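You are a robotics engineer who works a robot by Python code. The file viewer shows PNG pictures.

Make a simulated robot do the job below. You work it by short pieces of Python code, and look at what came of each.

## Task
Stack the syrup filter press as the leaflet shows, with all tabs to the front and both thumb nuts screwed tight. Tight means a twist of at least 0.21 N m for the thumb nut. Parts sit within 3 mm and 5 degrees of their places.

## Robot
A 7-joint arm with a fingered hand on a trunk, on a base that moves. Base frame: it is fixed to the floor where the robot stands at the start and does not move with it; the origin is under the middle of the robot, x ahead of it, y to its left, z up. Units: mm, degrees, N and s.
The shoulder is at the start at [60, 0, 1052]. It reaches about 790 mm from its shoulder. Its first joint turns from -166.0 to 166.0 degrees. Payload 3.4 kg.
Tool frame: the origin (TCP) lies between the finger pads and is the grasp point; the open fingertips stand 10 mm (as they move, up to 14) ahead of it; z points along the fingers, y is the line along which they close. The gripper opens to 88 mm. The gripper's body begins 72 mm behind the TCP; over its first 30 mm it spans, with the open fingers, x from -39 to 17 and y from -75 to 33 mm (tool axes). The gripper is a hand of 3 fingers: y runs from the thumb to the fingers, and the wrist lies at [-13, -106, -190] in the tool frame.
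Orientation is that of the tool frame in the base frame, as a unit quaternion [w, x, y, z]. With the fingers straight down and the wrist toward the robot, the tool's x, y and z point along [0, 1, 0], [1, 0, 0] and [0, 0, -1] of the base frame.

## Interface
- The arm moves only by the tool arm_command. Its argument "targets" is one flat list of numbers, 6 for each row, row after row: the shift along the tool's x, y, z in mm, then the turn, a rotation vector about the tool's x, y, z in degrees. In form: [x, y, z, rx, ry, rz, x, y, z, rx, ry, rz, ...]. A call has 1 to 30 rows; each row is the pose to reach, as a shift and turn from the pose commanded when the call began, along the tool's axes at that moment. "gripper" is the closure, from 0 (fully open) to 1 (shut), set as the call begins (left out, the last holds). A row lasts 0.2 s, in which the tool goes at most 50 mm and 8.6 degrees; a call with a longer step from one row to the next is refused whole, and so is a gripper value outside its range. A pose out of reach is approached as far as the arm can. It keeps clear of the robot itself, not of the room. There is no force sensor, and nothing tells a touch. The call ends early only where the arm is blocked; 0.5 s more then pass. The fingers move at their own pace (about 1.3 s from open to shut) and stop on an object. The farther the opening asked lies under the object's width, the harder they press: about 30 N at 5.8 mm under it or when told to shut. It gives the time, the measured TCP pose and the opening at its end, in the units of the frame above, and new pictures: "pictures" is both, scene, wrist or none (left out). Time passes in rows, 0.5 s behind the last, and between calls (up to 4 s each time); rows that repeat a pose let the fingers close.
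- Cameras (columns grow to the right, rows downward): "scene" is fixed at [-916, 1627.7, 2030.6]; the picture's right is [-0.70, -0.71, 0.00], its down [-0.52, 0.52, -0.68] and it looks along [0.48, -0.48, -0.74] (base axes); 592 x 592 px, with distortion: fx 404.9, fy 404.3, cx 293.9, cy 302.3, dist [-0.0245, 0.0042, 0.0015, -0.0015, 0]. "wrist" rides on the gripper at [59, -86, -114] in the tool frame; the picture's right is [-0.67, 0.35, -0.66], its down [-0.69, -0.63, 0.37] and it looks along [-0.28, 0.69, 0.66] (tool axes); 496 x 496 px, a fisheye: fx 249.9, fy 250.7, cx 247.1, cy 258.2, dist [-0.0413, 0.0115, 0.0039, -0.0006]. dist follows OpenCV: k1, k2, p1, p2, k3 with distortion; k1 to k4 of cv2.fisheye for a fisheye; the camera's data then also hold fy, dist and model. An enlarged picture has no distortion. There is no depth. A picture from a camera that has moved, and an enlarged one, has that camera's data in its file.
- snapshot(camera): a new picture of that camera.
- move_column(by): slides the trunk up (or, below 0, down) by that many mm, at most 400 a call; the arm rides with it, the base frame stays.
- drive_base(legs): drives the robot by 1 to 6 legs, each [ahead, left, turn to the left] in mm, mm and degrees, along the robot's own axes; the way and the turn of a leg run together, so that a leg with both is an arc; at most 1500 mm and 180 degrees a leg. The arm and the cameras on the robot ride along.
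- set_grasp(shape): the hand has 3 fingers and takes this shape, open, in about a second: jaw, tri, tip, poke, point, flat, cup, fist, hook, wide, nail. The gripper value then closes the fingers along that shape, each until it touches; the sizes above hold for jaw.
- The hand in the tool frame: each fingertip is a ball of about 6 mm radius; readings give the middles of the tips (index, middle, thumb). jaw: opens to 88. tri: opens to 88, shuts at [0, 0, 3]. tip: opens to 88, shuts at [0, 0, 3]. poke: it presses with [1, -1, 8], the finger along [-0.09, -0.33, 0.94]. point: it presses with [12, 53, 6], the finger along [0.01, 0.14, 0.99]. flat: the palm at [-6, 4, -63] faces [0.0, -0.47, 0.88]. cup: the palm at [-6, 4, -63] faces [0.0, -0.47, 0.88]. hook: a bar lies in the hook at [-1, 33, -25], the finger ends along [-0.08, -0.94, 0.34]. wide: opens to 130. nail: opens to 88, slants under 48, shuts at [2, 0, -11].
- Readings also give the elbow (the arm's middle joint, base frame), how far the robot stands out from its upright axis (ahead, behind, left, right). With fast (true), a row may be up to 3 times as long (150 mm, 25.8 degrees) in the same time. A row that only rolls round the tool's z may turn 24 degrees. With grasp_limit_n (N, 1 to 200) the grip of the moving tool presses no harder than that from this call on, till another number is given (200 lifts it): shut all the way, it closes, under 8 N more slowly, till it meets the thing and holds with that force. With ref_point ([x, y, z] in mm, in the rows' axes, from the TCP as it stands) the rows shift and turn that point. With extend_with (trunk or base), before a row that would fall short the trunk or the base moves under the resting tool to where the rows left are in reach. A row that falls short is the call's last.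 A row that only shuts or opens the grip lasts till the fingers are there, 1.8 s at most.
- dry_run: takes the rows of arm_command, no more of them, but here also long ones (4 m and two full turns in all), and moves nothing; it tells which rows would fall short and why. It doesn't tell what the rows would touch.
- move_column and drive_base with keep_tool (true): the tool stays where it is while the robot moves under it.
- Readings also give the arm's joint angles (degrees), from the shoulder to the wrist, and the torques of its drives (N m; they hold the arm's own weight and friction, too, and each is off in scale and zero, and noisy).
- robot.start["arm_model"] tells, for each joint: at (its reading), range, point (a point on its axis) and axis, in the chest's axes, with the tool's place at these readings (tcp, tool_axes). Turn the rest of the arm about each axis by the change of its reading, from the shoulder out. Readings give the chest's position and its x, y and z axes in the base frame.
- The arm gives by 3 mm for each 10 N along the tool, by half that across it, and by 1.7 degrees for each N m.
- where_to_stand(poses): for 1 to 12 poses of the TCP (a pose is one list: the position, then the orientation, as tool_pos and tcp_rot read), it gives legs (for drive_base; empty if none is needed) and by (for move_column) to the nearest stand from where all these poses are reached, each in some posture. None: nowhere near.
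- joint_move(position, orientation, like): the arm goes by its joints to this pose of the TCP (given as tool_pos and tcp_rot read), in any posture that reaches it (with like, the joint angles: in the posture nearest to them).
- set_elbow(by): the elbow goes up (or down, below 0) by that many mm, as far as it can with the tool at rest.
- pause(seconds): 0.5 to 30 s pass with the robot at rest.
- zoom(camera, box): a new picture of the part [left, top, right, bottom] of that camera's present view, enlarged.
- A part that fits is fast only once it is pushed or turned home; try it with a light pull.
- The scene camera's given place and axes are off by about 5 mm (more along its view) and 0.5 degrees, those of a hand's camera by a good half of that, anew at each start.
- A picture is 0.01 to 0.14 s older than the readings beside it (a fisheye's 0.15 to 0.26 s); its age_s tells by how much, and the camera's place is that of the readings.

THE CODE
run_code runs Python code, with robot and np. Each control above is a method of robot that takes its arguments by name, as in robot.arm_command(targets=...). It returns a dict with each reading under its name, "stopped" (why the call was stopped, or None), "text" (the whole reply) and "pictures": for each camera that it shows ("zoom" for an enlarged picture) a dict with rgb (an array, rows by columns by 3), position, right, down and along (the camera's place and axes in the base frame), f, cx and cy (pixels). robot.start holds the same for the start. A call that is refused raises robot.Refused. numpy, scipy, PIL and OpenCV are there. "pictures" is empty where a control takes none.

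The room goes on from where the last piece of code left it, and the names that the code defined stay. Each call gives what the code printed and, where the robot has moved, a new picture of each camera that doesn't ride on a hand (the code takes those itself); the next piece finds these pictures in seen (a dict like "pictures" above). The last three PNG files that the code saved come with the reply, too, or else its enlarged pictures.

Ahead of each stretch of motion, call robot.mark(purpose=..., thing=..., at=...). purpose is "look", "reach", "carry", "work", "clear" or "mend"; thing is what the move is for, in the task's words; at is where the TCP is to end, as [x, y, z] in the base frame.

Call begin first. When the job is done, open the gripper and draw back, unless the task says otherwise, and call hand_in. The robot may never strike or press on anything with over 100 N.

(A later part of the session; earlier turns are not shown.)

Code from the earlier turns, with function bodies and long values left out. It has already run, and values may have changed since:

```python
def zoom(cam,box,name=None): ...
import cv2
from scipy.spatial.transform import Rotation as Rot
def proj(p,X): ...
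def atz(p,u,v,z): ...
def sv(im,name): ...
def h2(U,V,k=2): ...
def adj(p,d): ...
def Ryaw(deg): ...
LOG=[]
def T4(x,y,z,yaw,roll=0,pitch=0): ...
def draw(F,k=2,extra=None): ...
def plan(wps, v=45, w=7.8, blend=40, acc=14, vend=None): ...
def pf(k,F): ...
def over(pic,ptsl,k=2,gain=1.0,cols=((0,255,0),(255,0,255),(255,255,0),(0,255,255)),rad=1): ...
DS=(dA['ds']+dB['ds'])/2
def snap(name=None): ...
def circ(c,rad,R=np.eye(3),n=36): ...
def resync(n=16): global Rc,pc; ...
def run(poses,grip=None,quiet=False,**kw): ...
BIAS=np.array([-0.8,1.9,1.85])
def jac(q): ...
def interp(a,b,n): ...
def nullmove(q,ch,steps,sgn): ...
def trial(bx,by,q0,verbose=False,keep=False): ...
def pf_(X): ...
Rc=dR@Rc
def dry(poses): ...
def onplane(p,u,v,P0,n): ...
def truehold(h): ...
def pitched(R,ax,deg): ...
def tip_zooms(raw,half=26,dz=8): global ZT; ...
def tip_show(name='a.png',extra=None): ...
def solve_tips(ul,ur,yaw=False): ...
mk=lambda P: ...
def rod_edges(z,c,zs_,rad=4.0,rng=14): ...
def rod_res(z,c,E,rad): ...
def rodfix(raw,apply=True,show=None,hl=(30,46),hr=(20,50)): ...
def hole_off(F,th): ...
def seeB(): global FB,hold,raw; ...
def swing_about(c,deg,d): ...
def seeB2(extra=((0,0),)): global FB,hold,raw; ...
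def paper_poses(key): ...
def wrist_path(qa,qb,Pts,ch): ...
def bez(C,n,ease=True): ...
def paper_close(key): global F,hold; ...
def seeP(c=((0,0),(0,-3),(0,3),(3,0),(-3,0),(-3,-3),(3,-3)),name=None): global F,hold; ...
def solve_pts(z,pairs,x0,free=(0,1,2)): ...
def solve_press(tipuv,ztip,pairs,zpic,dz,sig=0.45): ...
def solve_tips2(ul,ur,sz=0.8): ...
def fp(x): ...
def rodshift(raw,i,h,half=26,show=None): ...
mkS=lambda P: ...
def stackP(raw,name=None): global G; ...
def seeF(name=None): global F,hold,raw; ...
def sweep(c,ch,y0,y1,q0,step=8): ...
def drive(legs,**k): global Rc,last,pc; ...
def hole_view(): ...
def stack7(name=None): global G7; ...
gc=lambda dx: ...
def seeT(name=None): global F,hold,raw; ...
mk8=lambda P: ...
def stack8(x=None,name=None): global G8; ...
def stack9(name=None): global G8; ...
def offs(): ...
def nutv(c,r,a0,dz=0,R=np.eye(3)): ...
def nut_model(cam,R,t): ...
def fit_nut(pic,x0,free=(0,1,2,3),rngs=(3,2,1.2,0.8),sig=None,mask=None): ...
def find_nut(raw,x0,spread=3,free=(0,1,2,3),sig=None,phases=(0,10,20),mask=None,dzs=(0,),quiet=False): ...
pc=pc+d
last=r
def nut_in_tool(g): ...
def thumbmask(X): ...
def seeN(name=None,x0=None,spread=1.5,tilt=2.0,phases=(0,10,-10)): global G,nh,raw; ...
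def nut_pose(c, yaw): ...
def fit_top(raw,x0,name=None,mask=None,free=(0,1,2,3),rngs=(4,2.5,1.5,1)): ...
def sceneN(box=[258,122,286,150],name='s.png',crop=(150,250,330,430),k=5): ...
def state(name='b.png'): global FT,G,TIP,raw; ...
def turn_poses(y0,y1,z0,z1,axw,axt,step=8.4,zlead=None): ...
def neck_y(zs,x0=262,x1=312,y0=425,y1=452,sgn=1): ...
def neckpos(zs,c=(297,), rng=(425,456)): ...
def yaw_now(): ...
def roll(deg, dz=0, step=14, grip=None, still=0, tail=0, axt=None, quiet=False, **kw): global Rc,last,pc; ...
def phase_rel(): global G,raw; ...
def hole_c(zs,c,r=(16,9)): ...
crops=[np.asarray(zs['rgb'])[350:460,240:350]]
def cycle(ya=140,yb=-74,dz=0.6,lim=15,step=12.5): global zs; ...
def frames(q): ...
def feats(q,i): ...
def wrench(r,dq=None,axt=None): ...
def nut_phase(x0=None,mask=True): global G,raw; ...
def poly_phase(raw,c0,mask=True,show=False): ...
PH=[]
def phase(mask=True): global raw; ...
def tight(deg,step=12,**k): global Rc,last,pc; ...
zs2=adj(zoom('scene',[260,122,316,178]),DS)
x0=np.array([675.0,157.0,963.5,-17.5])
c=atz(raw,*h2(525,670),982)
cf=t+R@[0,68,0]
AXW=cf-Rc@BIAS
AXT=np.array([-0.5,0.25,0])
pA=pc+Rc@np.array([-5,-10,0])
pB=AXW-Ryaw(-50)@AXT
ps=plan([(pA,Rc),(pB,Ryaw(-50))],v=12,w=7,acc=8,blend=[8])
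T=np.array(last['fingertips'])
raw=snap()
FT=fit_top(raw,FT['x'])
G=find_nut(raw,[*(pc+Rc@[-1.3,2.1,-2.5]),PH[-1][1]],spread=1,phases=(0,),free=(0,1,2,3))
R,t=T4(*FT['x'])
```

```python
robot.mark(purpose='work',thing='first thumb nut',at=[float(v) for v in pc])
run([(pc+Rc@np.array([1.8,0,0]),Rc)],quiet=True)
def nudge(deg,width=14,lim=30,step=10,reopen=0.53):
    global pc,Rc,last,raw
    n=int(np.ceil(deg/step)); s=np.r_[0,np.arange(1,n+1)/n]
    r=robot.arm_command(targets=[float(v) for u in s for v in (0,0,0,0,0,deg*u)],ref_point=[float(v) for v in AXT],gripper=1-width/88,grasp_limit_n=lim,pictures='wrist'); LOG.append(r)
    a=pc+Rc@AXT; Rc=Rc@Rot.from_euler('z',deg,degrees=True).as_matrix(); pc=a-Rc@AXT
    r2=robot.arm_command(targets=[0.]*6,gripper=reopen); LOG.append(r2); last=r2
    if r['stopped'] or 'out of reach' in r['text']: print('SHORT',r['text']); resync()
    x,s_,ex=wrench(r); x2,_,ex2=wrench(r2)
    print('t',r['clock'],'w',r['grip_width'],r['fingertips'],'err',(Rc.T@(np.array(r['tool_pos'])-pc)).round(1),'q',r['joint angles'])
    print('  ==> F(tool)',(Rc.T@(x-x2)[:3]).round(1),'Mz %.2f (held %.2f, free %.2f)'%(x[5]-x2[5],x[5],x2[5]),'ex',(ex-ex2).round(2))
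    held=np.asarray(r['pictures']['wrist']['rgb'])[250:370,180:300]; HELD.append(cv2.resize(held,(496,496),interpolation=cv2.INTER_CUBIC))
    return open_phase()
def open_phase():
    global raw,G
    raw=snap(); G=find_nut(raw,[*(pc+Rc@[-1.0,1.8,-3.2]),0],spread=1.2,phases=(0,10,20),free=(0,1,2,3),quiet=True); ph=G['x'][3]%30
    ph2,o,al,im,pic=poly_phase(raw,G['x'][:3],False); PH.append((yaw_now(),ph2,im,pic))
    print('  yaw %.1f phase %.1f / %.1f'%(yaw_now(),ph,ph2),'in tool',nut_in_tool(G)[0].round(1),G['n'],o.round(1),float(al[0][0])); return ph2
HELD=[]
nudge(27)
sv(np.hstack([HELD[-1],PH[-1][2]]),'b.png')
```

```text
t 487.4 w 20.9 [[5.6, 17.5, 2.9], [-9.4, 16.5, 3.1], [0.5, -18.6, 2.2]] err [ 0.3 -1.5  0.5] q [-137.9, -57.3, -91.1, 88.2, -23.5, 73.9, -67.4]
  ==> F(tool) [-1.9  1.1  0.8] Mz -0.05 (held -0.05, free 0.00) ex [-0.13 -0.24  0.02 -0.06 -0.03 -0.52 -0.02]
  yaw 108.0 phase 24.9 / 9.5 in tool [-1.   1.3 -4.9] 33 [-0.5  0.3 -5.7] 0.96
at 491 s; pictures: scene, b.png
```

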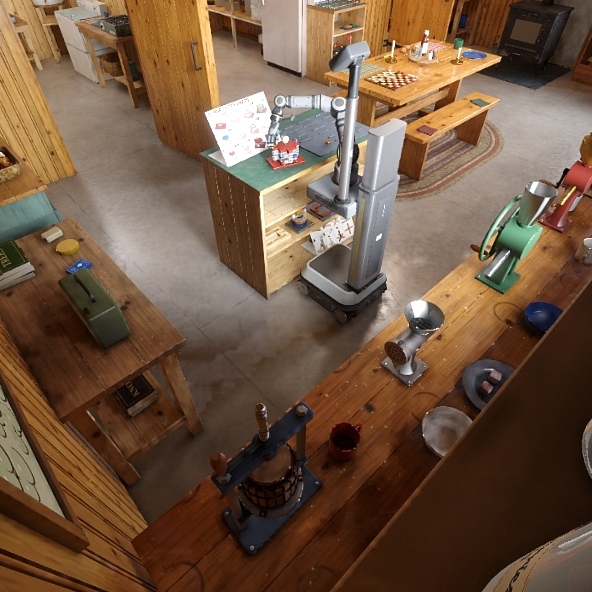

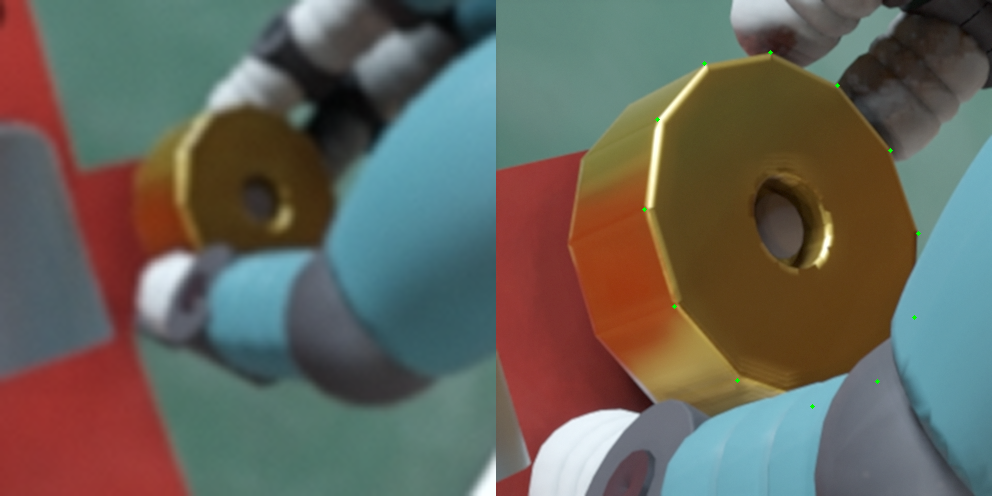

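```python
idx=[i for i,p in enumerate(PH) if abs(p[0]-134)<0.3 or abs(p[0]-135)<0.3]+[len(PH)-1]; print(idx)
tiles=[]
for i in idx:
    pic=PH[i][3]; im=np.asarray(pic['rgb']); 
    c0=atz(pic,*{idx[0]:(294,216),idx[1]:(262,188),idx[2]:(296,221)}[i],983.2)
    best=None
    for ph in (0,10,20):
        g=fit_nut(pic,[*c0,PH[i][1]+ph-10],free=(0,1,2,3))
        if best is None or g['n']-60*g['rms']>best['n']-60*best['rms']: best=g
    c=best['x'][:3]; pf('n',best); u=proj(pic,c)[0].round().astype(int)
    big=over(pic,[proj(pic,circ(c,4.6)),proj(pic,circ(c-[0,0,1],2.85)),proj(pic,circ(c-[0,0,2],2.85))],k=4,gain=1.6,rad=1)
    tiles.append(big[(u[1]-60)*4:(u[1]+60)*4,(u[0]-60)*4:(u[0]+60)*4])
sv(np.hstack(tiles),'b.png')
zs=adj(zoom('scene',[262,126,290,154]),DS); sv(cv2.resize(np.asarray(zs['rgb'])[250:450,150:350],None,fx=5,fy=5,interpolation=cv2.INTER_CUBIC),'s.png')
```

```text
[1, 9, 10]
n [715.49 220.9  983.04   5.35   0.     0.  ] n 34 rms 0.14 bias 0.00
n [693.44 226.88 983.31  11.45   0.     0.  ] n 46 rms 0.10 bias 0.00
n [694.69 227.06 984.68   9.77   0.     0.  ] n 33 rms 0.10 bias 0.00
at 491 s; pictures: b.png, s.png
```

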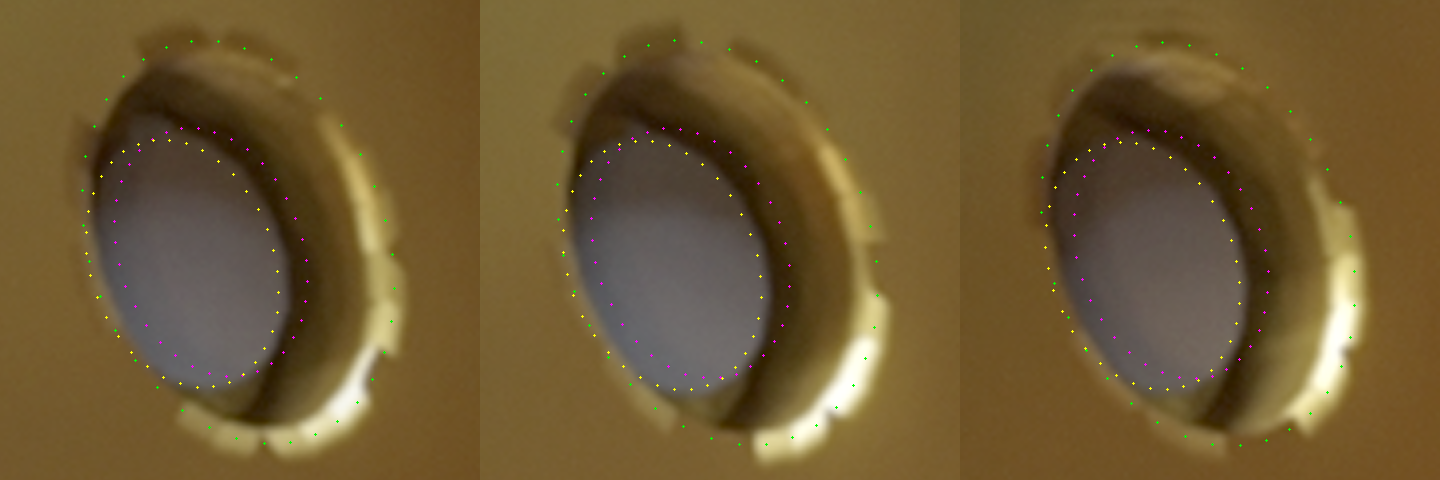

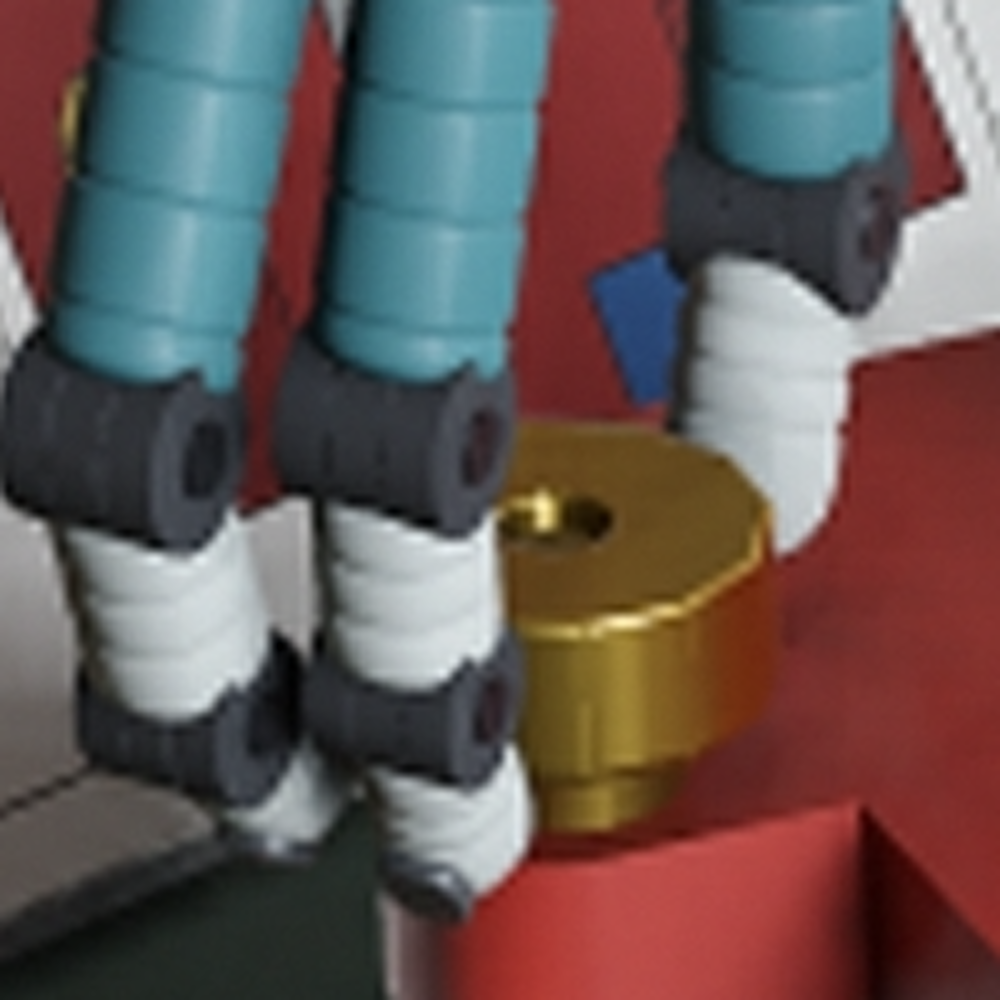

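```python
def nudge2(deg,width=16,lim=20,step=10,reopen=0.53):
    global pc,Rc,last,raw
    n=int(np.ceil(deg/step)); s=np.r_[0,np.arange(1,n+1)/n]
    r=robot.arm_command(targets=[float(v) for u in s for v in (0,0,0,0,0,deg*u)],ref_point=[float(v) for v in AXT],gripper=1-width/88,grasp_limit_n=lim); LOG.append(r)
    zh=robot.zoom(camera='wrist',box=[190,258,284,352])['pictures']['zoom']
    r2=robot.arm_command(targets=[0.]*6,gripper=reopen); LOG.append(r2); last=r2
    a=pc+Rc@AXT; Rc=Rc@Rot.from_euler('z',deg,degrees=True).as_matrix(); pc=a-Rc@AXT
    if r['stopped'] or 'out of reach' in r['text']: print('SHORT',r['text']); resync()
    zo=robot.zoom(camera='wrist',box=[190,258,284,352])['pictures']['zoom']
    x,s_,ex=wrench(r); x2,_,ex2=wrench(r2)
    print('t',r['clock'],r2['clock'],'w',r['grip_width'],r['fingertips'],'err',(Rc.T@(np.array(r['tool_pos'])-pc)).round(1),'q',r['joint angles'])
    print('  ==> F(tool)',(Rc.T@(x-x2)[:3]).round(1),'Mz %.2f (held %.2f, free %.2f)'%(x[5]-x2[5],x[5],x2[5]),'ex',(ex-ex2).round(2))
    HELD.append(np.hstack([zh['rgb'],zo['rgb']])); return open_phase()
def bore_tile(i=-1):
    pic=PH[i][3]; c0=G['x'][:3]; best=None
    for ph in (-3,0,3):
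        g=fit_nut(pic,[*c0,PH[i][1]+ph],free=(0,1,2,3))
        if best is None or g['n']-60*g['rms']>best['n']-60*best['rms']: best=g
    c=best['x'][:3]; pf('n',best); u=proj(pic,c)[0].round().astype(int)
    big=over(pic,[proj(pic,circ(c,4.6)),proj(pic,circ(c-[0,0,1],2.85)),proj(pic,circ(c-[0,0,2],2.85))],k=4,gain=1.6,rad=1)
    tiles.append(big[(u[1]-60)*4:(u[1]+60)*4,(u[0]-60)*4:(u[0]+60)*4]); sv(np.hstack(tiles[-3:]),'c.png')
robot.mark(purpose='work',thing='first thumb nut',at=[float(v) for v in pc])
nudge2(75); sv(HELD[-1],'b.png'); bore_tile()
```

```text
t 494.3 496.6 w 22.3 [[4.9, 18.5, 3.2], [-9.0, 17.3, 2.6], [0.4, -17.8, 2.9]] err [-0.5 -0.4  0.4] q [-100.8, -13.0, -74.7, 118.4, -12.5, 28.9, -1.7]
  ==> F(tool) [ 1.2  0.  -8.4] Mz -0.07 (held -0.03, free 0.04) ex [-0.94 -0.59  0.93 -3.38  0.24 -0.79  0.14]
  yaw 33.0 phase 10.7 / 5.6 in tool [-0.7  1.5 -5.1] 30 [-0.2  0.5 -5.9] 0.88
n [696.07 226.46 984.45   6.32   0.     0.  ] n 29 rms 0.16 bias 0.00
at 499 s; pictures: scene, b.png, c.png
```

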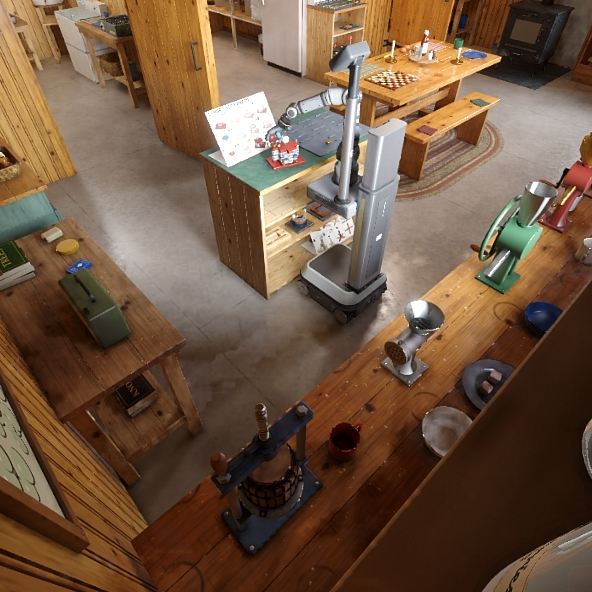

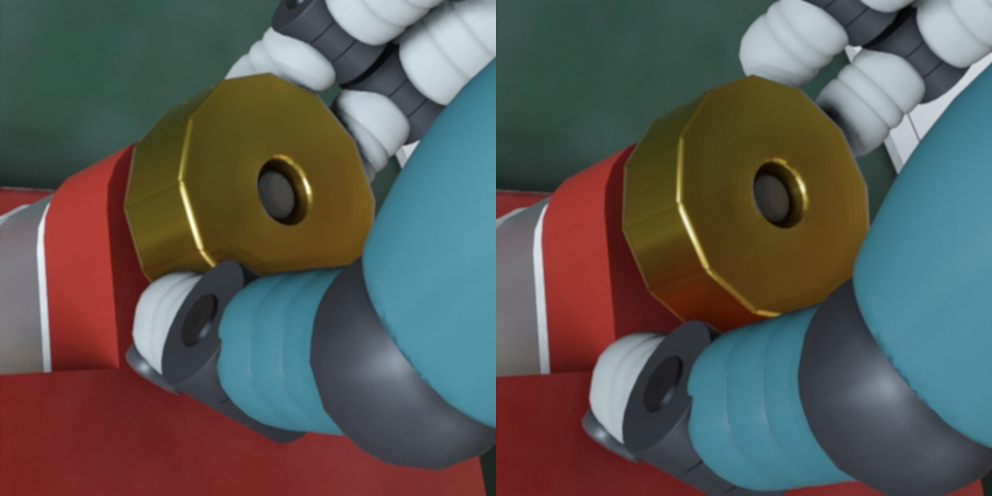

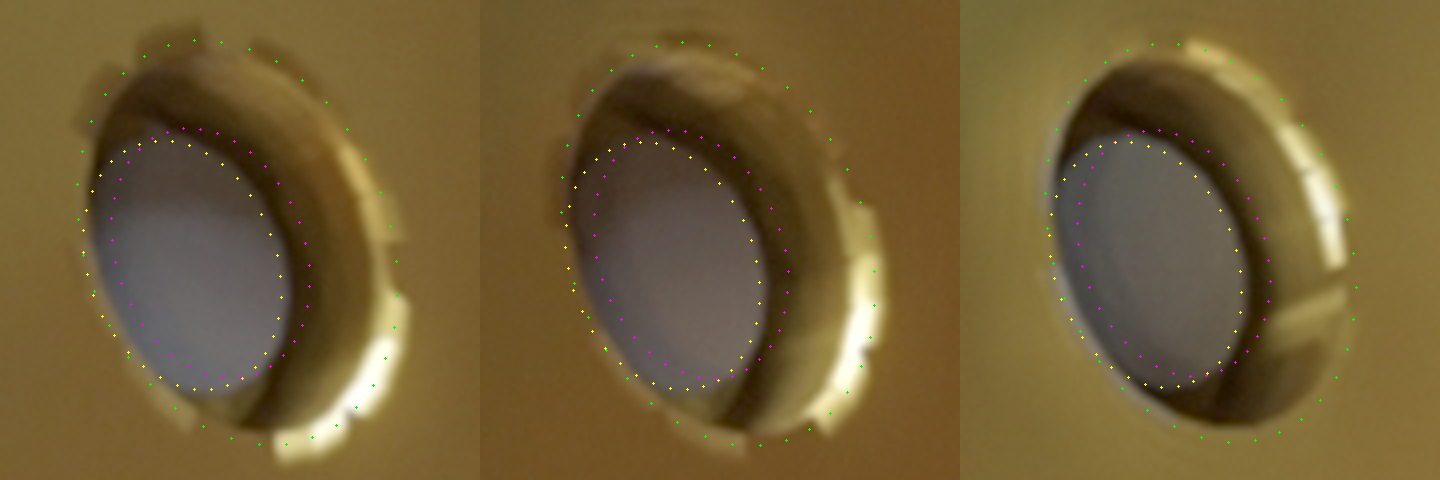

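```python
print(dry([(pc+Rc@AXT-Ryaw(y)@AXT,Ryaw(y)) for y in np.arange(43,144,10)]))
robot.mark(purpose='work',thing='first thumb nut',at=[float(v) for v in pc])
roll(yaw_now()-143,-0.8,step=15,tail=1); open_phase(); base0=last
def long_turn(segs,width=16,lim=22,reopen=0.53,stop=-0.30):
    global pc,Rc,last
    rs=[];zs_=[]
    for i,(deg,step) in enumerate(segs):
        n=int(np.ceil(deg/step)); s=np.r_[[0]*(i==0),np.arange(1,n+1)/n]; kw=dict(gripper=1-width/88,grasp_limit_n=lim) if i==0 else {}
        r=robot.arm_command(targets=[float(v) for u in s for v in (0,0,0,0,0,deg*u)],ref_point=[float(v) for v in AXT],**kw); LOG.append(r); rs.append(r)
        a=pc+Rc@AXT; Rc=Rc@Rot.from_euler('z',deg,degrees=True).as_matrix(); pc=a-Rc@AXT; r['cmd']=(pc.copy(),Rc.copy())
        T=np.array(r['fingertips']); bad=r['stopped'] or 'out of reach' in r['text'] or r['grip_width']<16.5 or abs(T[2,0])>4 or T[0,0]>10.5
        zs_.append(robot.zoom(camera='wrist',box=[190,258,284,352])['pictures']['zoom']['rgb'])
        if bad: print('guard'); break
    r2=robot.arm_command(targets=[0.]*6,gripper=reopen); LOG.append(r2); last=r2
    zs_.append(robot.zoom(camera='wrist',box=[190,258,284,352])['pictures']['zoom']['rgb'])
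    if rs[-1]['stopped'] or 'out of reach' in rs[-1]['text']: print('SHORT',rs[-1]['text']); resync()
    for r in rs+[r2]:
        x,s_,ex=wrench(r); p,R=r.get('cmd',(pc,Rc))
        print('t',r['clock'],'w',r['grip_width'],r['fingertips'],'err',(R.T@(np.array(r['tool_pos'])-p)).round(1),'F',(R.T@x[:3]).round(1),'Mz %.2f'%x[5],'ex',ex[4:].round(2))
    HELD.append(zs_); return zs_
print('free',wrench(last)[0].round(2))
```

```text
every row is in reach
t 501.5 pos [694.5, 226.2, 981.3] yaw 142.98 z-axis [-0.0063, -0.0009, -1.0] grip 41.4 stop None
   tips [[5.0, 25.8, 3.0], [-9.7, 25.2, 2.5], [0.3, -26.6, 2.5]] q [-155.6, -65.2, -92.7, 67.7, -28.5, 101.1, -93.0] tq [-0.62, 8.6, 3.91, -1.47, 0.14, -0.01, -0.05]
   meas-cmd [0.1  0.87 0.68] [-0.05  0.36 -0.02] rows 11 elbow [545.8, -21.9, 1117.0]
  yaw 143.0 phase 8.5 / 7.7 in tool [-0.2  1.  -4.5] 34 [-0.2  0.9 -4.4] 0.95
free [ 0.2   0.53  1.21 -0.11 -0.09  0.06]
at 502 s; pictures: scene, 1619_zoom.png, 1620_zoom.png
```

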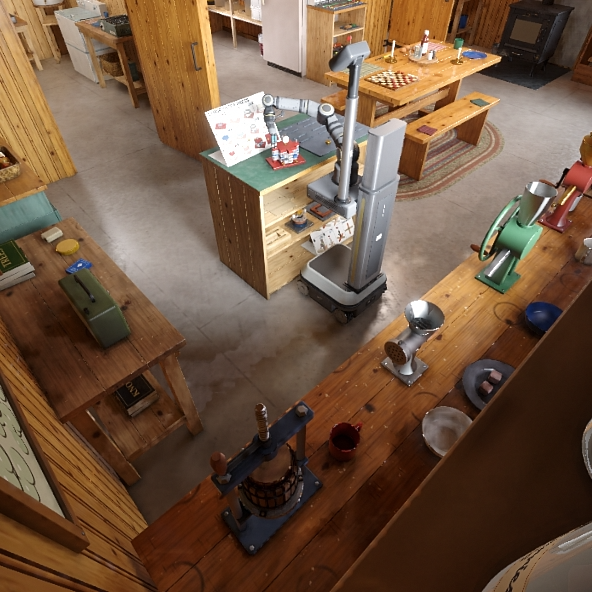

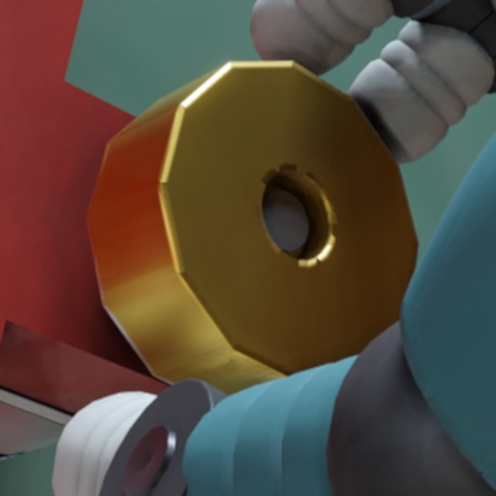

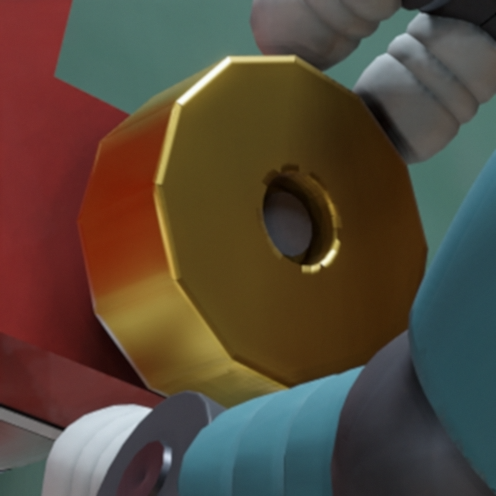

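```python
Z_=long_turn([(50,10),(45,9),(55,6),(53,8)])
while len(Z_)<6: Z_.append(np.zeros_like(Z_[0]))
sv(np.vstack([np.hstack(Z_[:3]),np.hstack(Z_[3:])]),'b.png'); open_phase(); bore_tile()
```

```text
guard
t 503.7 w 23.0 [[5.3, 17.6, 2.8], [-10.3, 18.2, 2.8], [-0.5, -18.0, 1.9]] err [ 0.1 -0.2  1.3] F [-2.4 -0.3 -1.4] Mz -0.13 ex [-0.19 -0.66 -0.01]
t 505.6 w 23.2 [[6.1, 18.5, 3.3], [-10.3, 18.2, 2.8], [-0.5, -18.0, 1.9]] err [ 1.1 -0.2  0.6] F [-0.8 -2.  -0.9] Mz -0.10 ex [-0.13  0.16 -0.01]
t 508.4 w 18.4 [[5.7, 12.6, 2.8], [-10.2, 14.7, 1.9], [2.3, -13.6, 0.7]] err [1.2 0.3 0.3] F [-3.7  1.9 -0.8] Mz -0.12 ex [-0.41  0.72 -0.03]
t 510.6 w 15.0 [[4.2, 16.6, 3.6], [-9.2, 15.3, 3.3], [-2.2, -16.2, 3.4]] err [ 0.7 -0.4 -1.4] F [ 5.4 -0.4  4.5] Mz 0.05 ex [ 0.43 -1.28  0.09]
t 512.0 w 40.3 [[5.9, 26.1, 2.8], [-10.7, 26.0, 3.6], [-0.1, -28.2, 2.3]] err [ 1.5 -0.7 -0.6] F [-0.1  0.2  0.1] Mz -0.00 ex [-0.01  0.02  0.  ]
  yaw -60.0 phase 0.1 / 8.3 in tool [-1.1  2.2 -2.8] 40 [-1.8  3.2 -1.7] 0.84
n [694.97 223.24 982.99   8.23   0.     0.  ] n 35 rms 0.16 bias 0.00
at 518 s; pictures: scene, b.png, c.png
```

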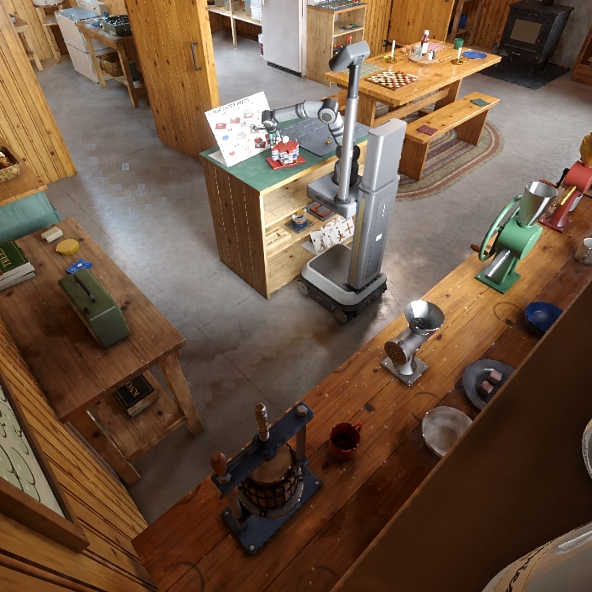

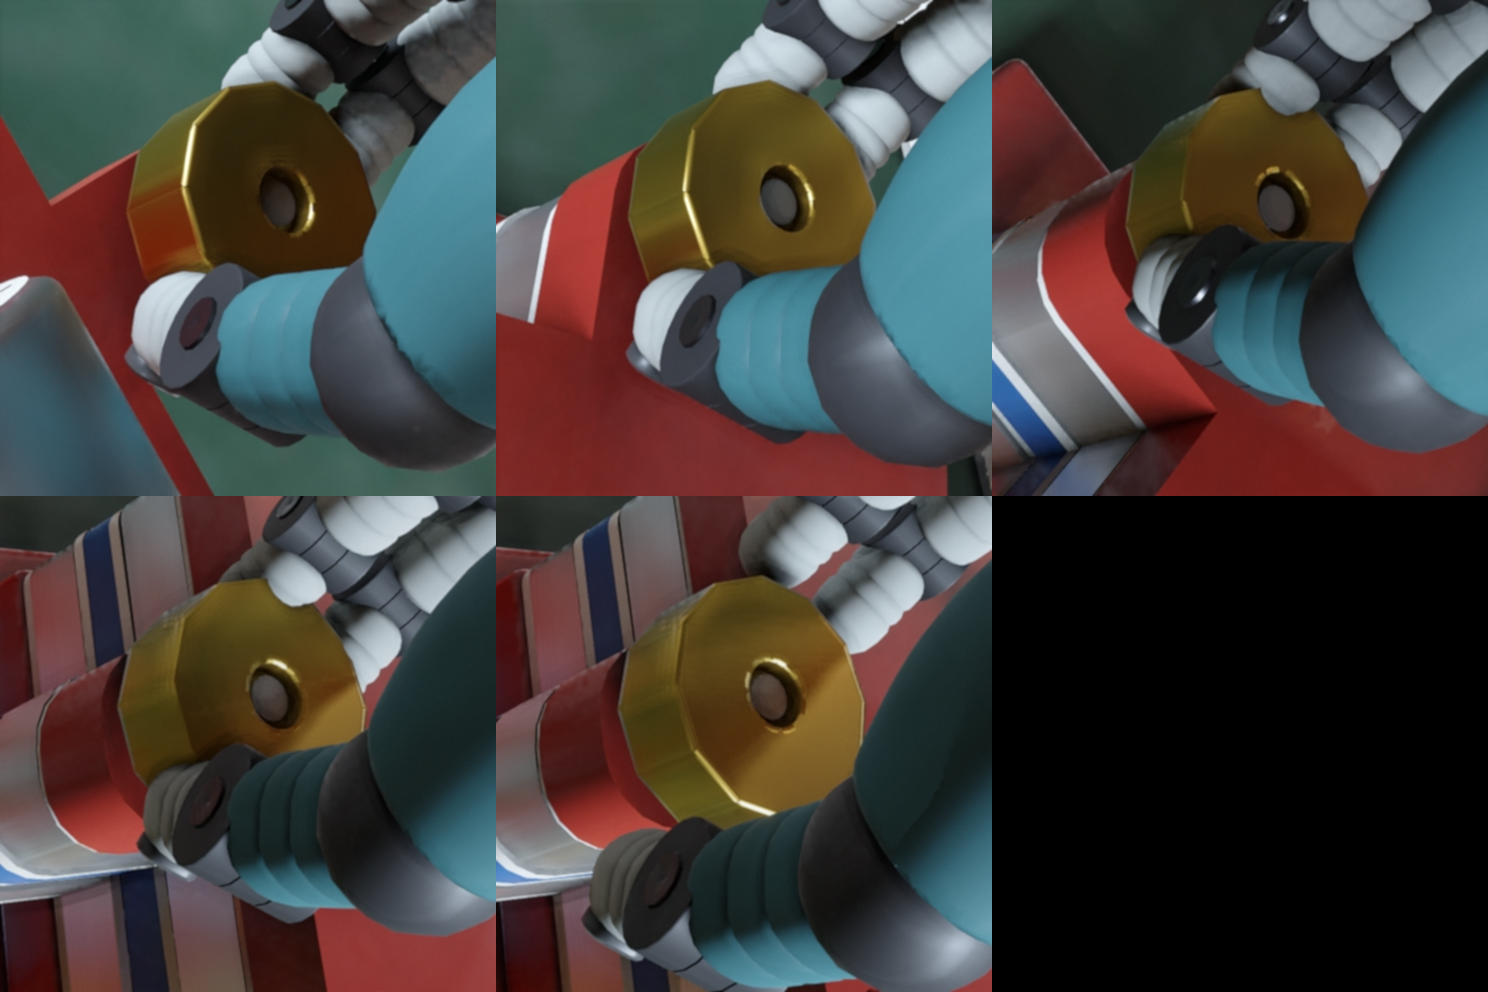

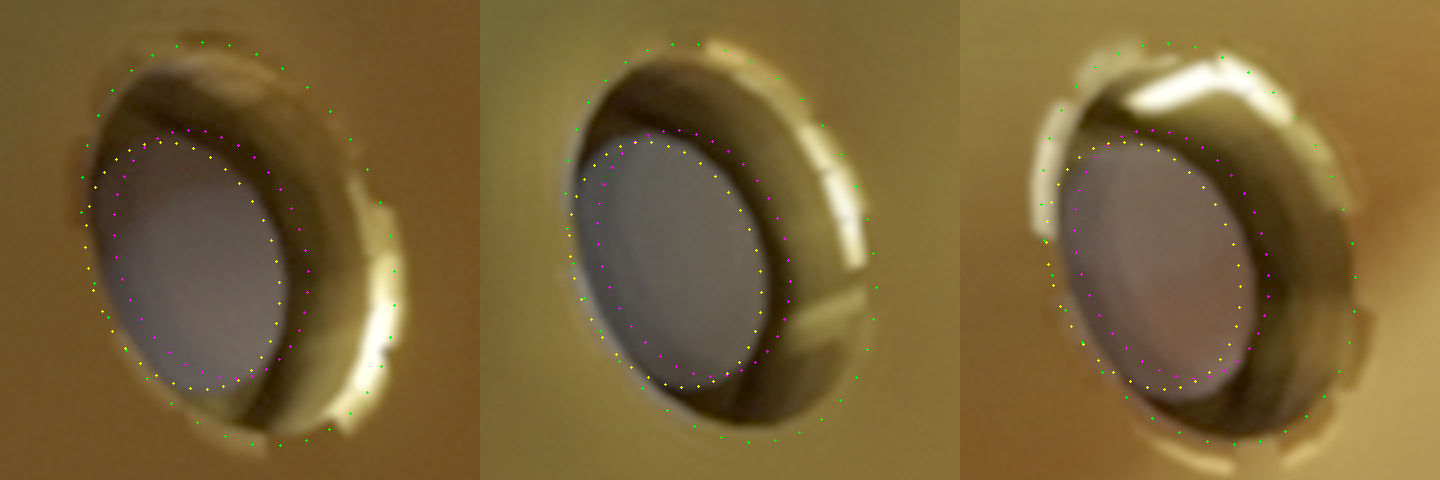

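```python
i=[k for k,p in enumerate(PH) if abs(p[0]-143)<0.5][0]; pic=PH[i][3]; Gs=G
G=dict(x=np.r_[atz(pic,297,215,984),0]); bore_tile(i); sv(np.hstack([tiles[1],tiles[-1],tiles[-2]]),'c.png'); G=Gs
robot.mark(purpose='work',thing='first thumb nut',at=[float(v) for v in pc])
roll(yaw_now()+10,0,step=12,tail=1); open_phase(); print(wrench(last)[0].round(2)); sv(np.hstack([PH[-2][2],PH[-1][2]]),'b.png')
```

```text
n [693.53 226.77 984.39   7.94   0.     0.  ] n 31 rms 0.12 bias 0.00
t 520.0 pos [694.4, 226.0, 981.3] yaw -9.82 z-axis [0.0015, 0.0013, -1.0] grip 41.2 stop None
   tips [[5.9, 26.1, 2.8], [-10.7, 26.0, 3.6], [-0.1, -28.2, 2.3]] q [-79.2, -0.5, -45.0, 115.7, -38.4, 42.7, 67.5] tq [-0.34, -4.07, 0.33, -5.55, -0.27, -0.26, 0.03]
   meas-cmd [ 0.06 -0.42  0.68] [ 0.07 -0.09  0.18] rows 8 elbow [339.4, 66.5, 1271.8]
  yaw -10.0 phase 8.9 / 7.5 in tool [-1.3  2.  -3. ] 34 [-1.1  1.4 -3.5] 0.82
[ 0.64  0.29 -1.46  0.   -0.03 -0.04]
at 520 s; pictures: scene, c.png, b.png
```

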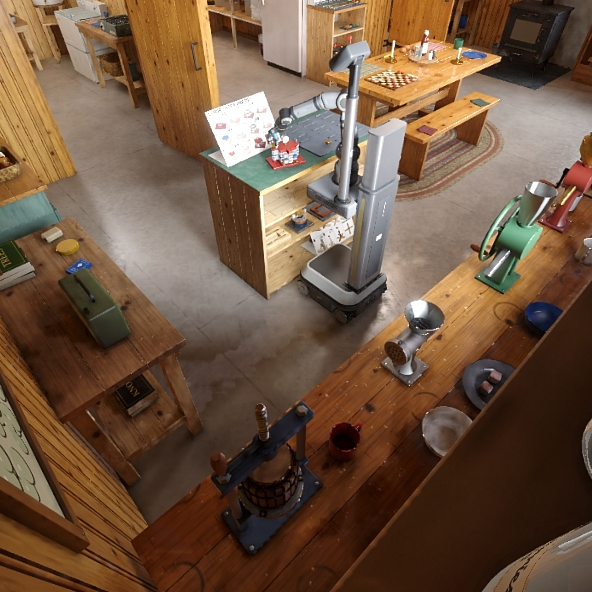

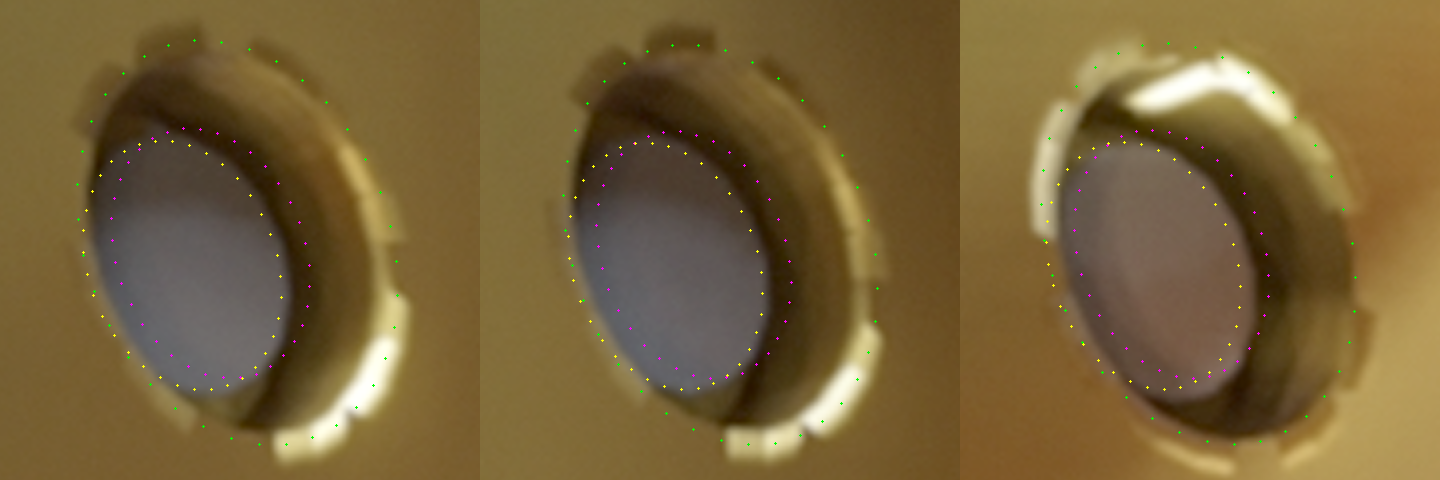

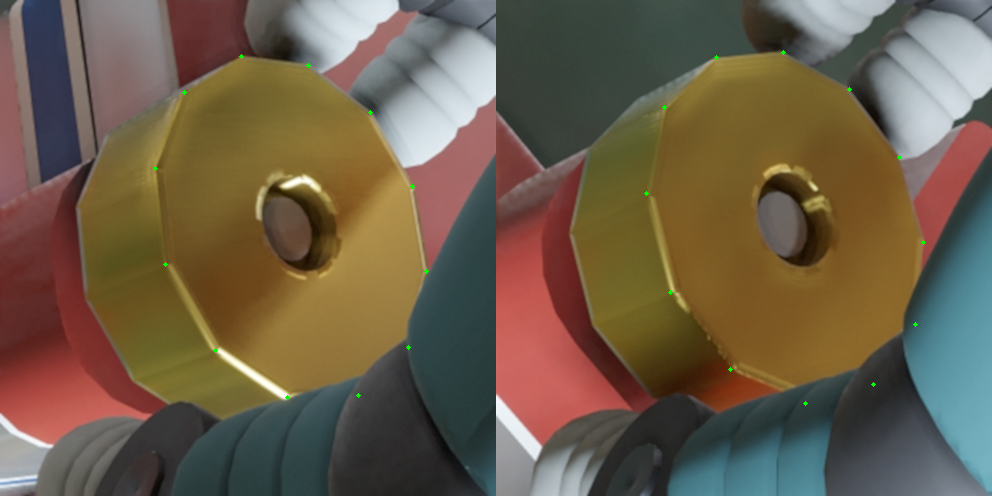

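```python
ZB=[200,262,280,342]
def placed_zoom(z,raw_like):
    z=dict(z)
    for k in ('position','right','down','along'): z[k]=raw_like[k]
    return z
def steps(degs,width=14,lim=30,reopen=0.53):
    global pc,Rc,last
    rs=[]
    for i,deg in enumerate(degs):
        s=np.r_[[0]*(i==0),1]; kw=dict(gripper=1-width/88,grasp_limit_n=lim) if i==0 else {}
        r=robot.arm_command(targets=[float(v) for u in s for v in (0,0,0,0,0,deg*u)],ref_point=[float(v) for v in AXT],**kw); LOG.append(r); rs.append(r)
        a=pc+Rc@AXT; Rc=Rc@Rot.from_euler('z',deg,degrees=True).as_matrix(); pc=a-Rc@AXT; r['cmd']=(pc.copy(),Rc.copy())
        r['z']=robot.zoom(camera='wrist',box=ZB)['pictures']['zoom']
        T=np.array(r['fingertips'])
        if r['stopped'] or 'out of reach' in r['text'] or r['grip_width']<14.5 or abs(T[2,0])>4.5 or T[0,0]>11: print('guard'); break
    r2=robot.arm_command(targets=[0.]*6,gripper=reopen); LOG.append(r2); last=r2; r2['cmd']=(pc.copy(),Rc.copy()); r2['z']=robot.zoom(camera='wrist',box=ZB)['pictures']['zoom']
    if rs[-1]['stopped'] or 'out of reach' in rs[-1]['text']: print('SHORT',rs[-1]['text']); resync()
    for r in rs+[r2]:
        x,s_,ex=wrench(r); p,R=r['cmd']
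        print('t',r['clock'],'yaw %.0f'%np.degrees(np.arctan2(R[1,1],R[0,1])),'w',r['grip_width'],r['fingertips'],'F',(R.T@x[:3]).round(1),'Mz %.2f'%x[5],'ex',ex.round(2))
    return rs+[r2]
RS=steps([8]*6)
Z_=[np.asarray(r['z']['rgb']) for r in RS]
while len(Z_)<8: Z_.append(np.zeros_like(Z_[0]))
sv(np.vstack([np.hstack(Z_[:4]),np.hstack(Z_[4:])]),'b.png')
```

```text
t 522.1 yaw -18 w 20.8 [[2.9, 17.7, 2.3], [-10.5, 15.4, 3.0], [-0.3, -17.0, 2.6]] F [-0.1 -0.2 -1.7] Mz -0.01 ex [-0.29 -0.25 -0.1  -0.54 -0.18  0.02  0.  ]
t 522.8 yaw -26 w 20.1 [[5.2, 18.3, 3.1], [-10.1, 17.3, 2.5], [-2.4, -16.8, 2.1]] F [-3.2 -1.2 -1.3] Mz -0.12 ex [ 0.8   0.25 -0.38  0.31 -0.05  0.86 -0.04]
t 523.4 yaw -34 w 19.9 [[5.2, 18.3, 3.1], [-10.1, 17.3, 2.5], [-3.4, -16.7, 2.2]] F [-3.3 -0.7 -3.8] Mz -0.12 ex [ 0.87 -0.33 -0.66 -0.66 -0.2   0.83 -0.02]
t 525.0 yaw -42 w 17.7 [[8.5, 18.0, 4.6], [-10.3, 15.2, 2.9], [0.6, -15.9, 2.1]] F [ 7.8  1.4 -6.8] Mz -0.01 ex [-0.42 -1.1  -0.19 -5.3  -0.47 -1.65  0.27]
t 525.8 yaw -50 w 18.2 [[5.1, 17.9, 4.3], [-10.3, 15.2, 2.9], [1.1, -17.1, 2.0]] F [ 8.9  1.  -3.3] Mz -0.04 ex [ 0.02 -0.24  0.01 -4.43 -0.26 -1.75  0.28]
t 526.5 yaw -58 w 18.3 [[5.1, 17.9, 4.3], [-10.3, 15.2, 2.9], [1.1, -17.1, 2.0]] F [ 9.6  1.1 -2.7] Mz 0.01 ex [ 0.76 -0.22 -0.38 -4.35 -0.4  -1.87  0.25]
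t 528.4 yaw -58 w 41.2 [[5.0, 27.0, 3.9], [-9.5, 26.6, 3.8], [-0.2, -27.2, 1.0]] F [ 0.  -0.   0.2] Mz -0.02 ex [-0.51 -0.21 -0.2   0.43 -0.05 -0.08  0.05]
at 529 s; pictures: scene, b.png
```

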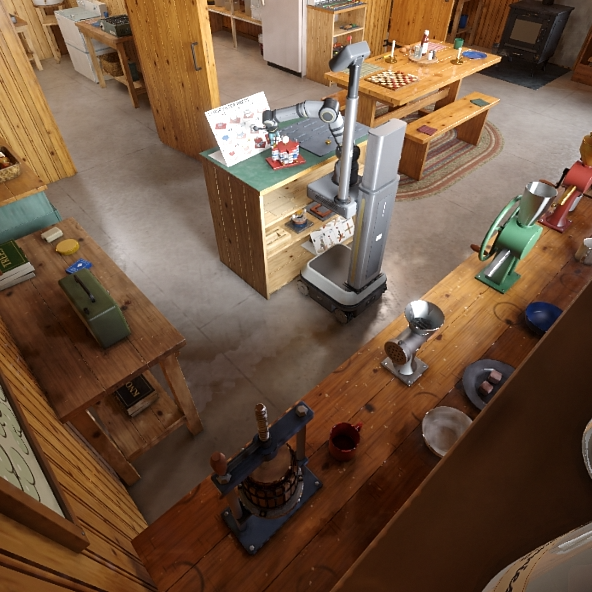

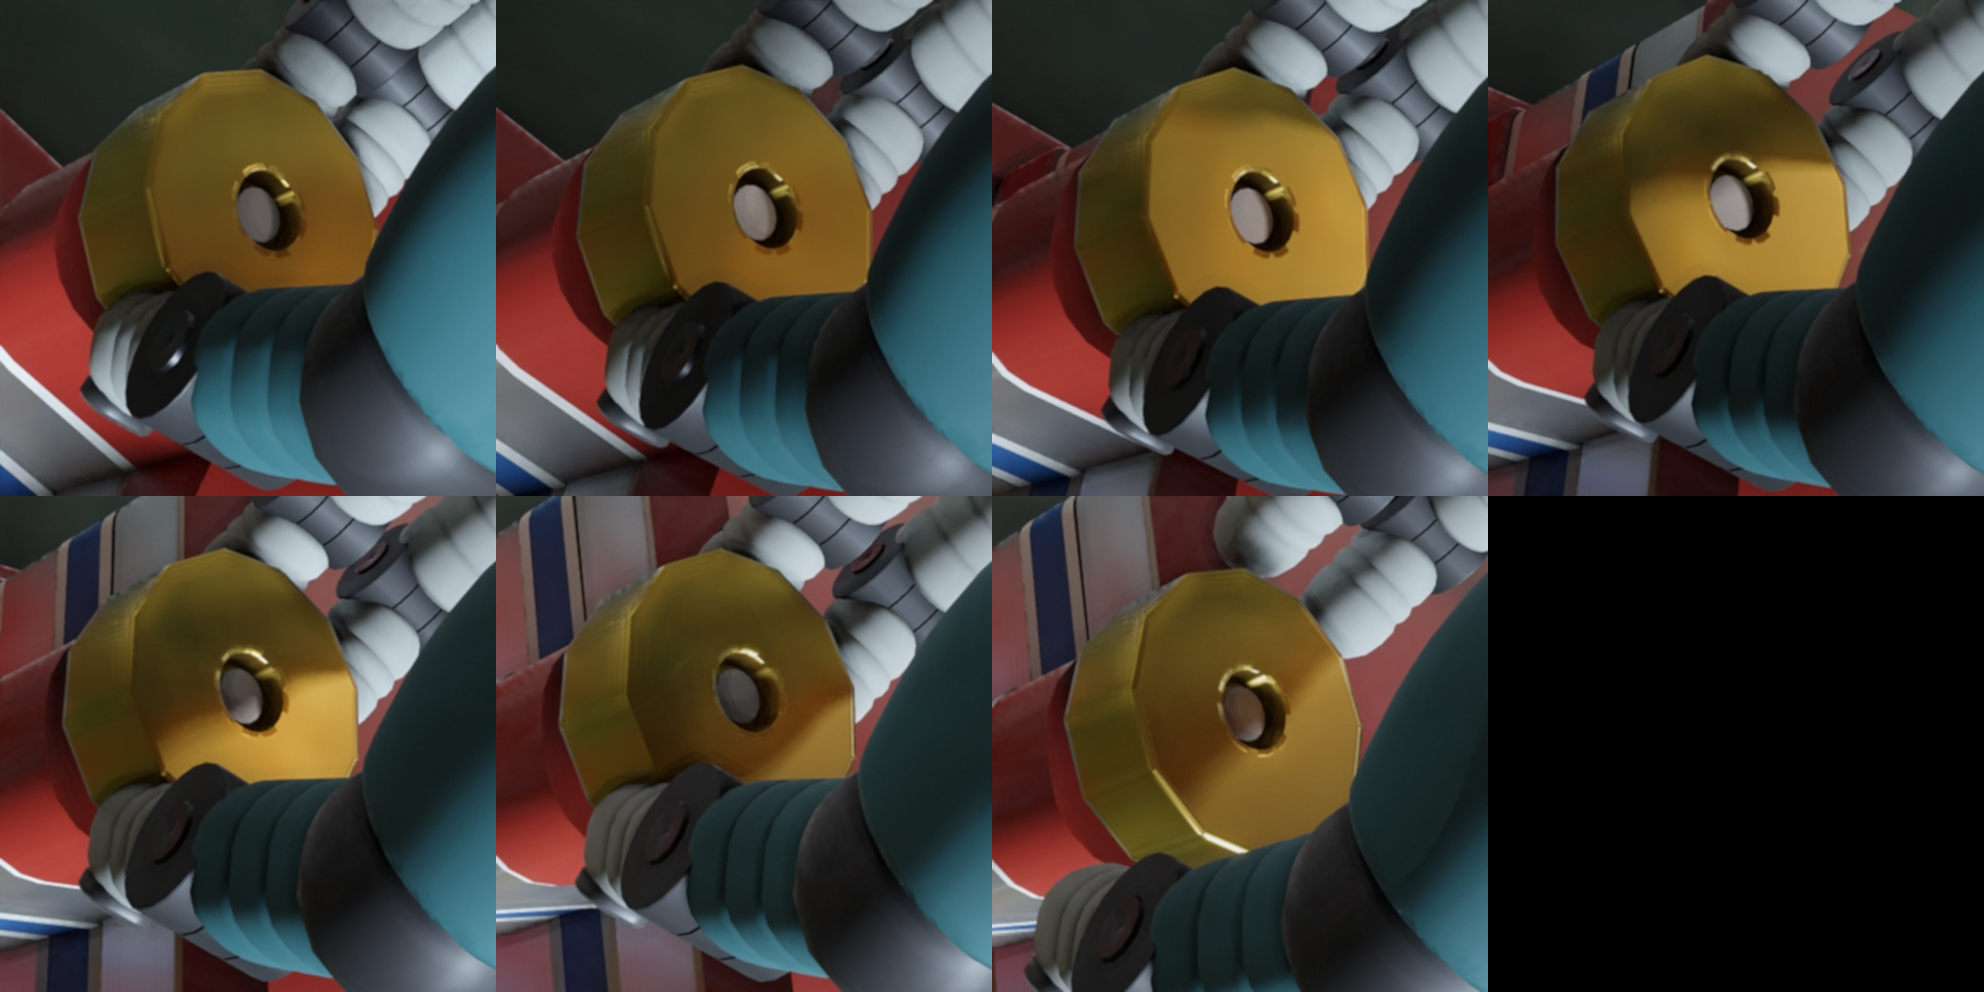

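```python
open_phase()
robot.mark(purpose='work',thing='first thumb nut',at=[float(v) for v in pc])
roll(yaw_now()-135,0,step=17,tail=1); open_phase(); print(wrench(last)[0].round(2)); sv(np.hstack([PH[-2][2],PH[-1][2]]),'b.png')
```

```text
yaw -58.0 phase 8.2 / 8.0 in tool [-0.7  2.3 -2.4] 38 [-0.9  2.6 -2. ] 0.82
t 534.0 pos [694.4, 225.9, 981.5] yaw 135.13 z-axis [-0.0052, 0.0022, -1.0] grip 41.3 stop None
   tips [[5.0, 27.0, 3.9], [-9.5, 26.6, 3.8], [-0.2, -27.2, 1.0]] q [-151.6, -61.2, -95.6, 72.3, -23.6, 94.2, -89.3] tq [-0.14, 8.16, 4.17, -2.34, 0.26, 0.0, 0.02]
   meas-cmd [0.08 0.55 0.88] [0.12 0.3  0.13] rows 15 elbow [534.6, -30.3, 1133.7]
  yaw 135.0 phase 9.1 / 9.4 in tool [-1.2  2.1 -2.3] 33 [-1.   1.8 -2.4] 0.95
[ 0.09 -0.18  2.15 -0.06 -0.07 -0.03]
at 534 s; pictures: scene, b.png
```

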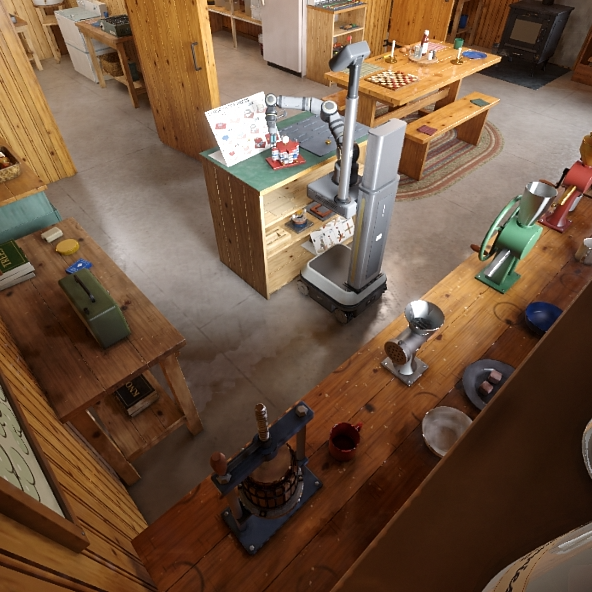

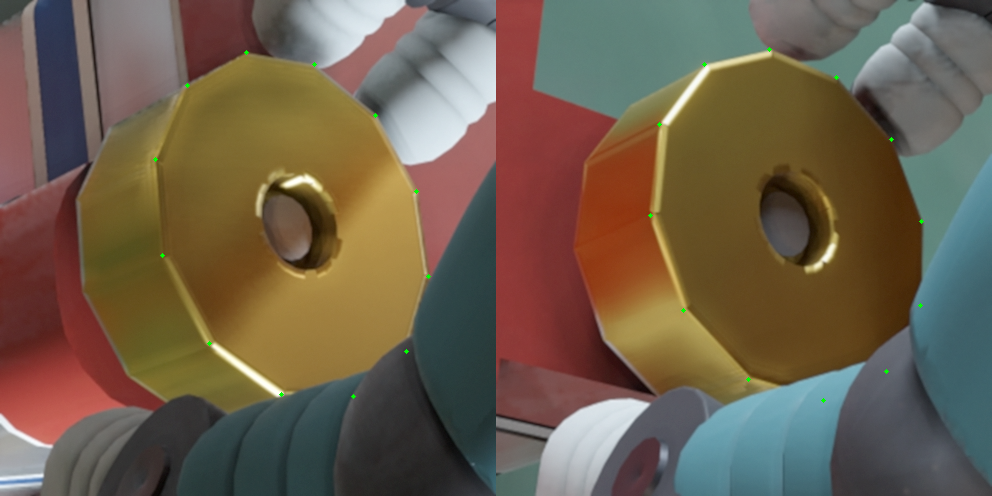

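```python
RS2=steps([12]*10)
Z_=[np.asarray(r['z']['rgb'])[30:400,40:410] for r in RS2]
while len(Z_)<12: Z_.append(np.zeros_like(Z_[0]))
sv(np.vstack([np.hstack(Z_[:4]),np.hstack(Z_[4:8]),np.hstack(Z_[8:])]),'b.png')
```

```text
guard
t 536.4 yaw 123 w 19.0 [[6.4, 15.6, 2.7], [-10.8, 18.3, 3.1], [2.2, -17.3, 2.4]] F [-7.1 -0.6 -4.9] Mz -0.08 ex [-0.21  1.97  1.34 -2.43  0.17 -1.59 -0.13]
t 537.2 yaw 111 w 19.0 [[3.2, 17.0, 4.0], [-10.3, 16.5, 2.7], [3.3, -16.8, 1.9]] F [-8.9  1.  -4.4] Mz -0.16 ex [ 0.11  2.03  1.23 -2.88  0.01 -2.18 -0.13]
t 538.2 yaw 99 w 19.1 [[2.7, 16.1, 3.0], [-10.3, 16.5, 2.7], [0.9, -16.6, 1.9]] F [-10.3   3.3  -4.5] Mz -0.10 ex [-0.02  1.95  1.2  -3.78 -0.01 -2.58 -0.19]
t 539.2 yaw 87 w 19.0 [[8.5, 12.6, 3.0], [-7.8, 19.3, 3.6], [-4.6, -17.4, 2.3]] F [-13.8   4.2  -6.2] Mz -0.14 ex [ 1.38  1.91  0.69 -6.19 -0.43 -3.39 -0.24]
t 540.6 yaw 87 w 42.2 [[5.5, 26.9, 2.9], [-9.6, 27.3, 3.0], [-0.4, -28.4, 2.4]] F [ 0.3 -0.4 -0.8] Mz -0.04 ex [ 0.04  1.38 -0.02  0.03 -0.01  0.01  0.01]
at 541 s; pictures: scene, b.png
```

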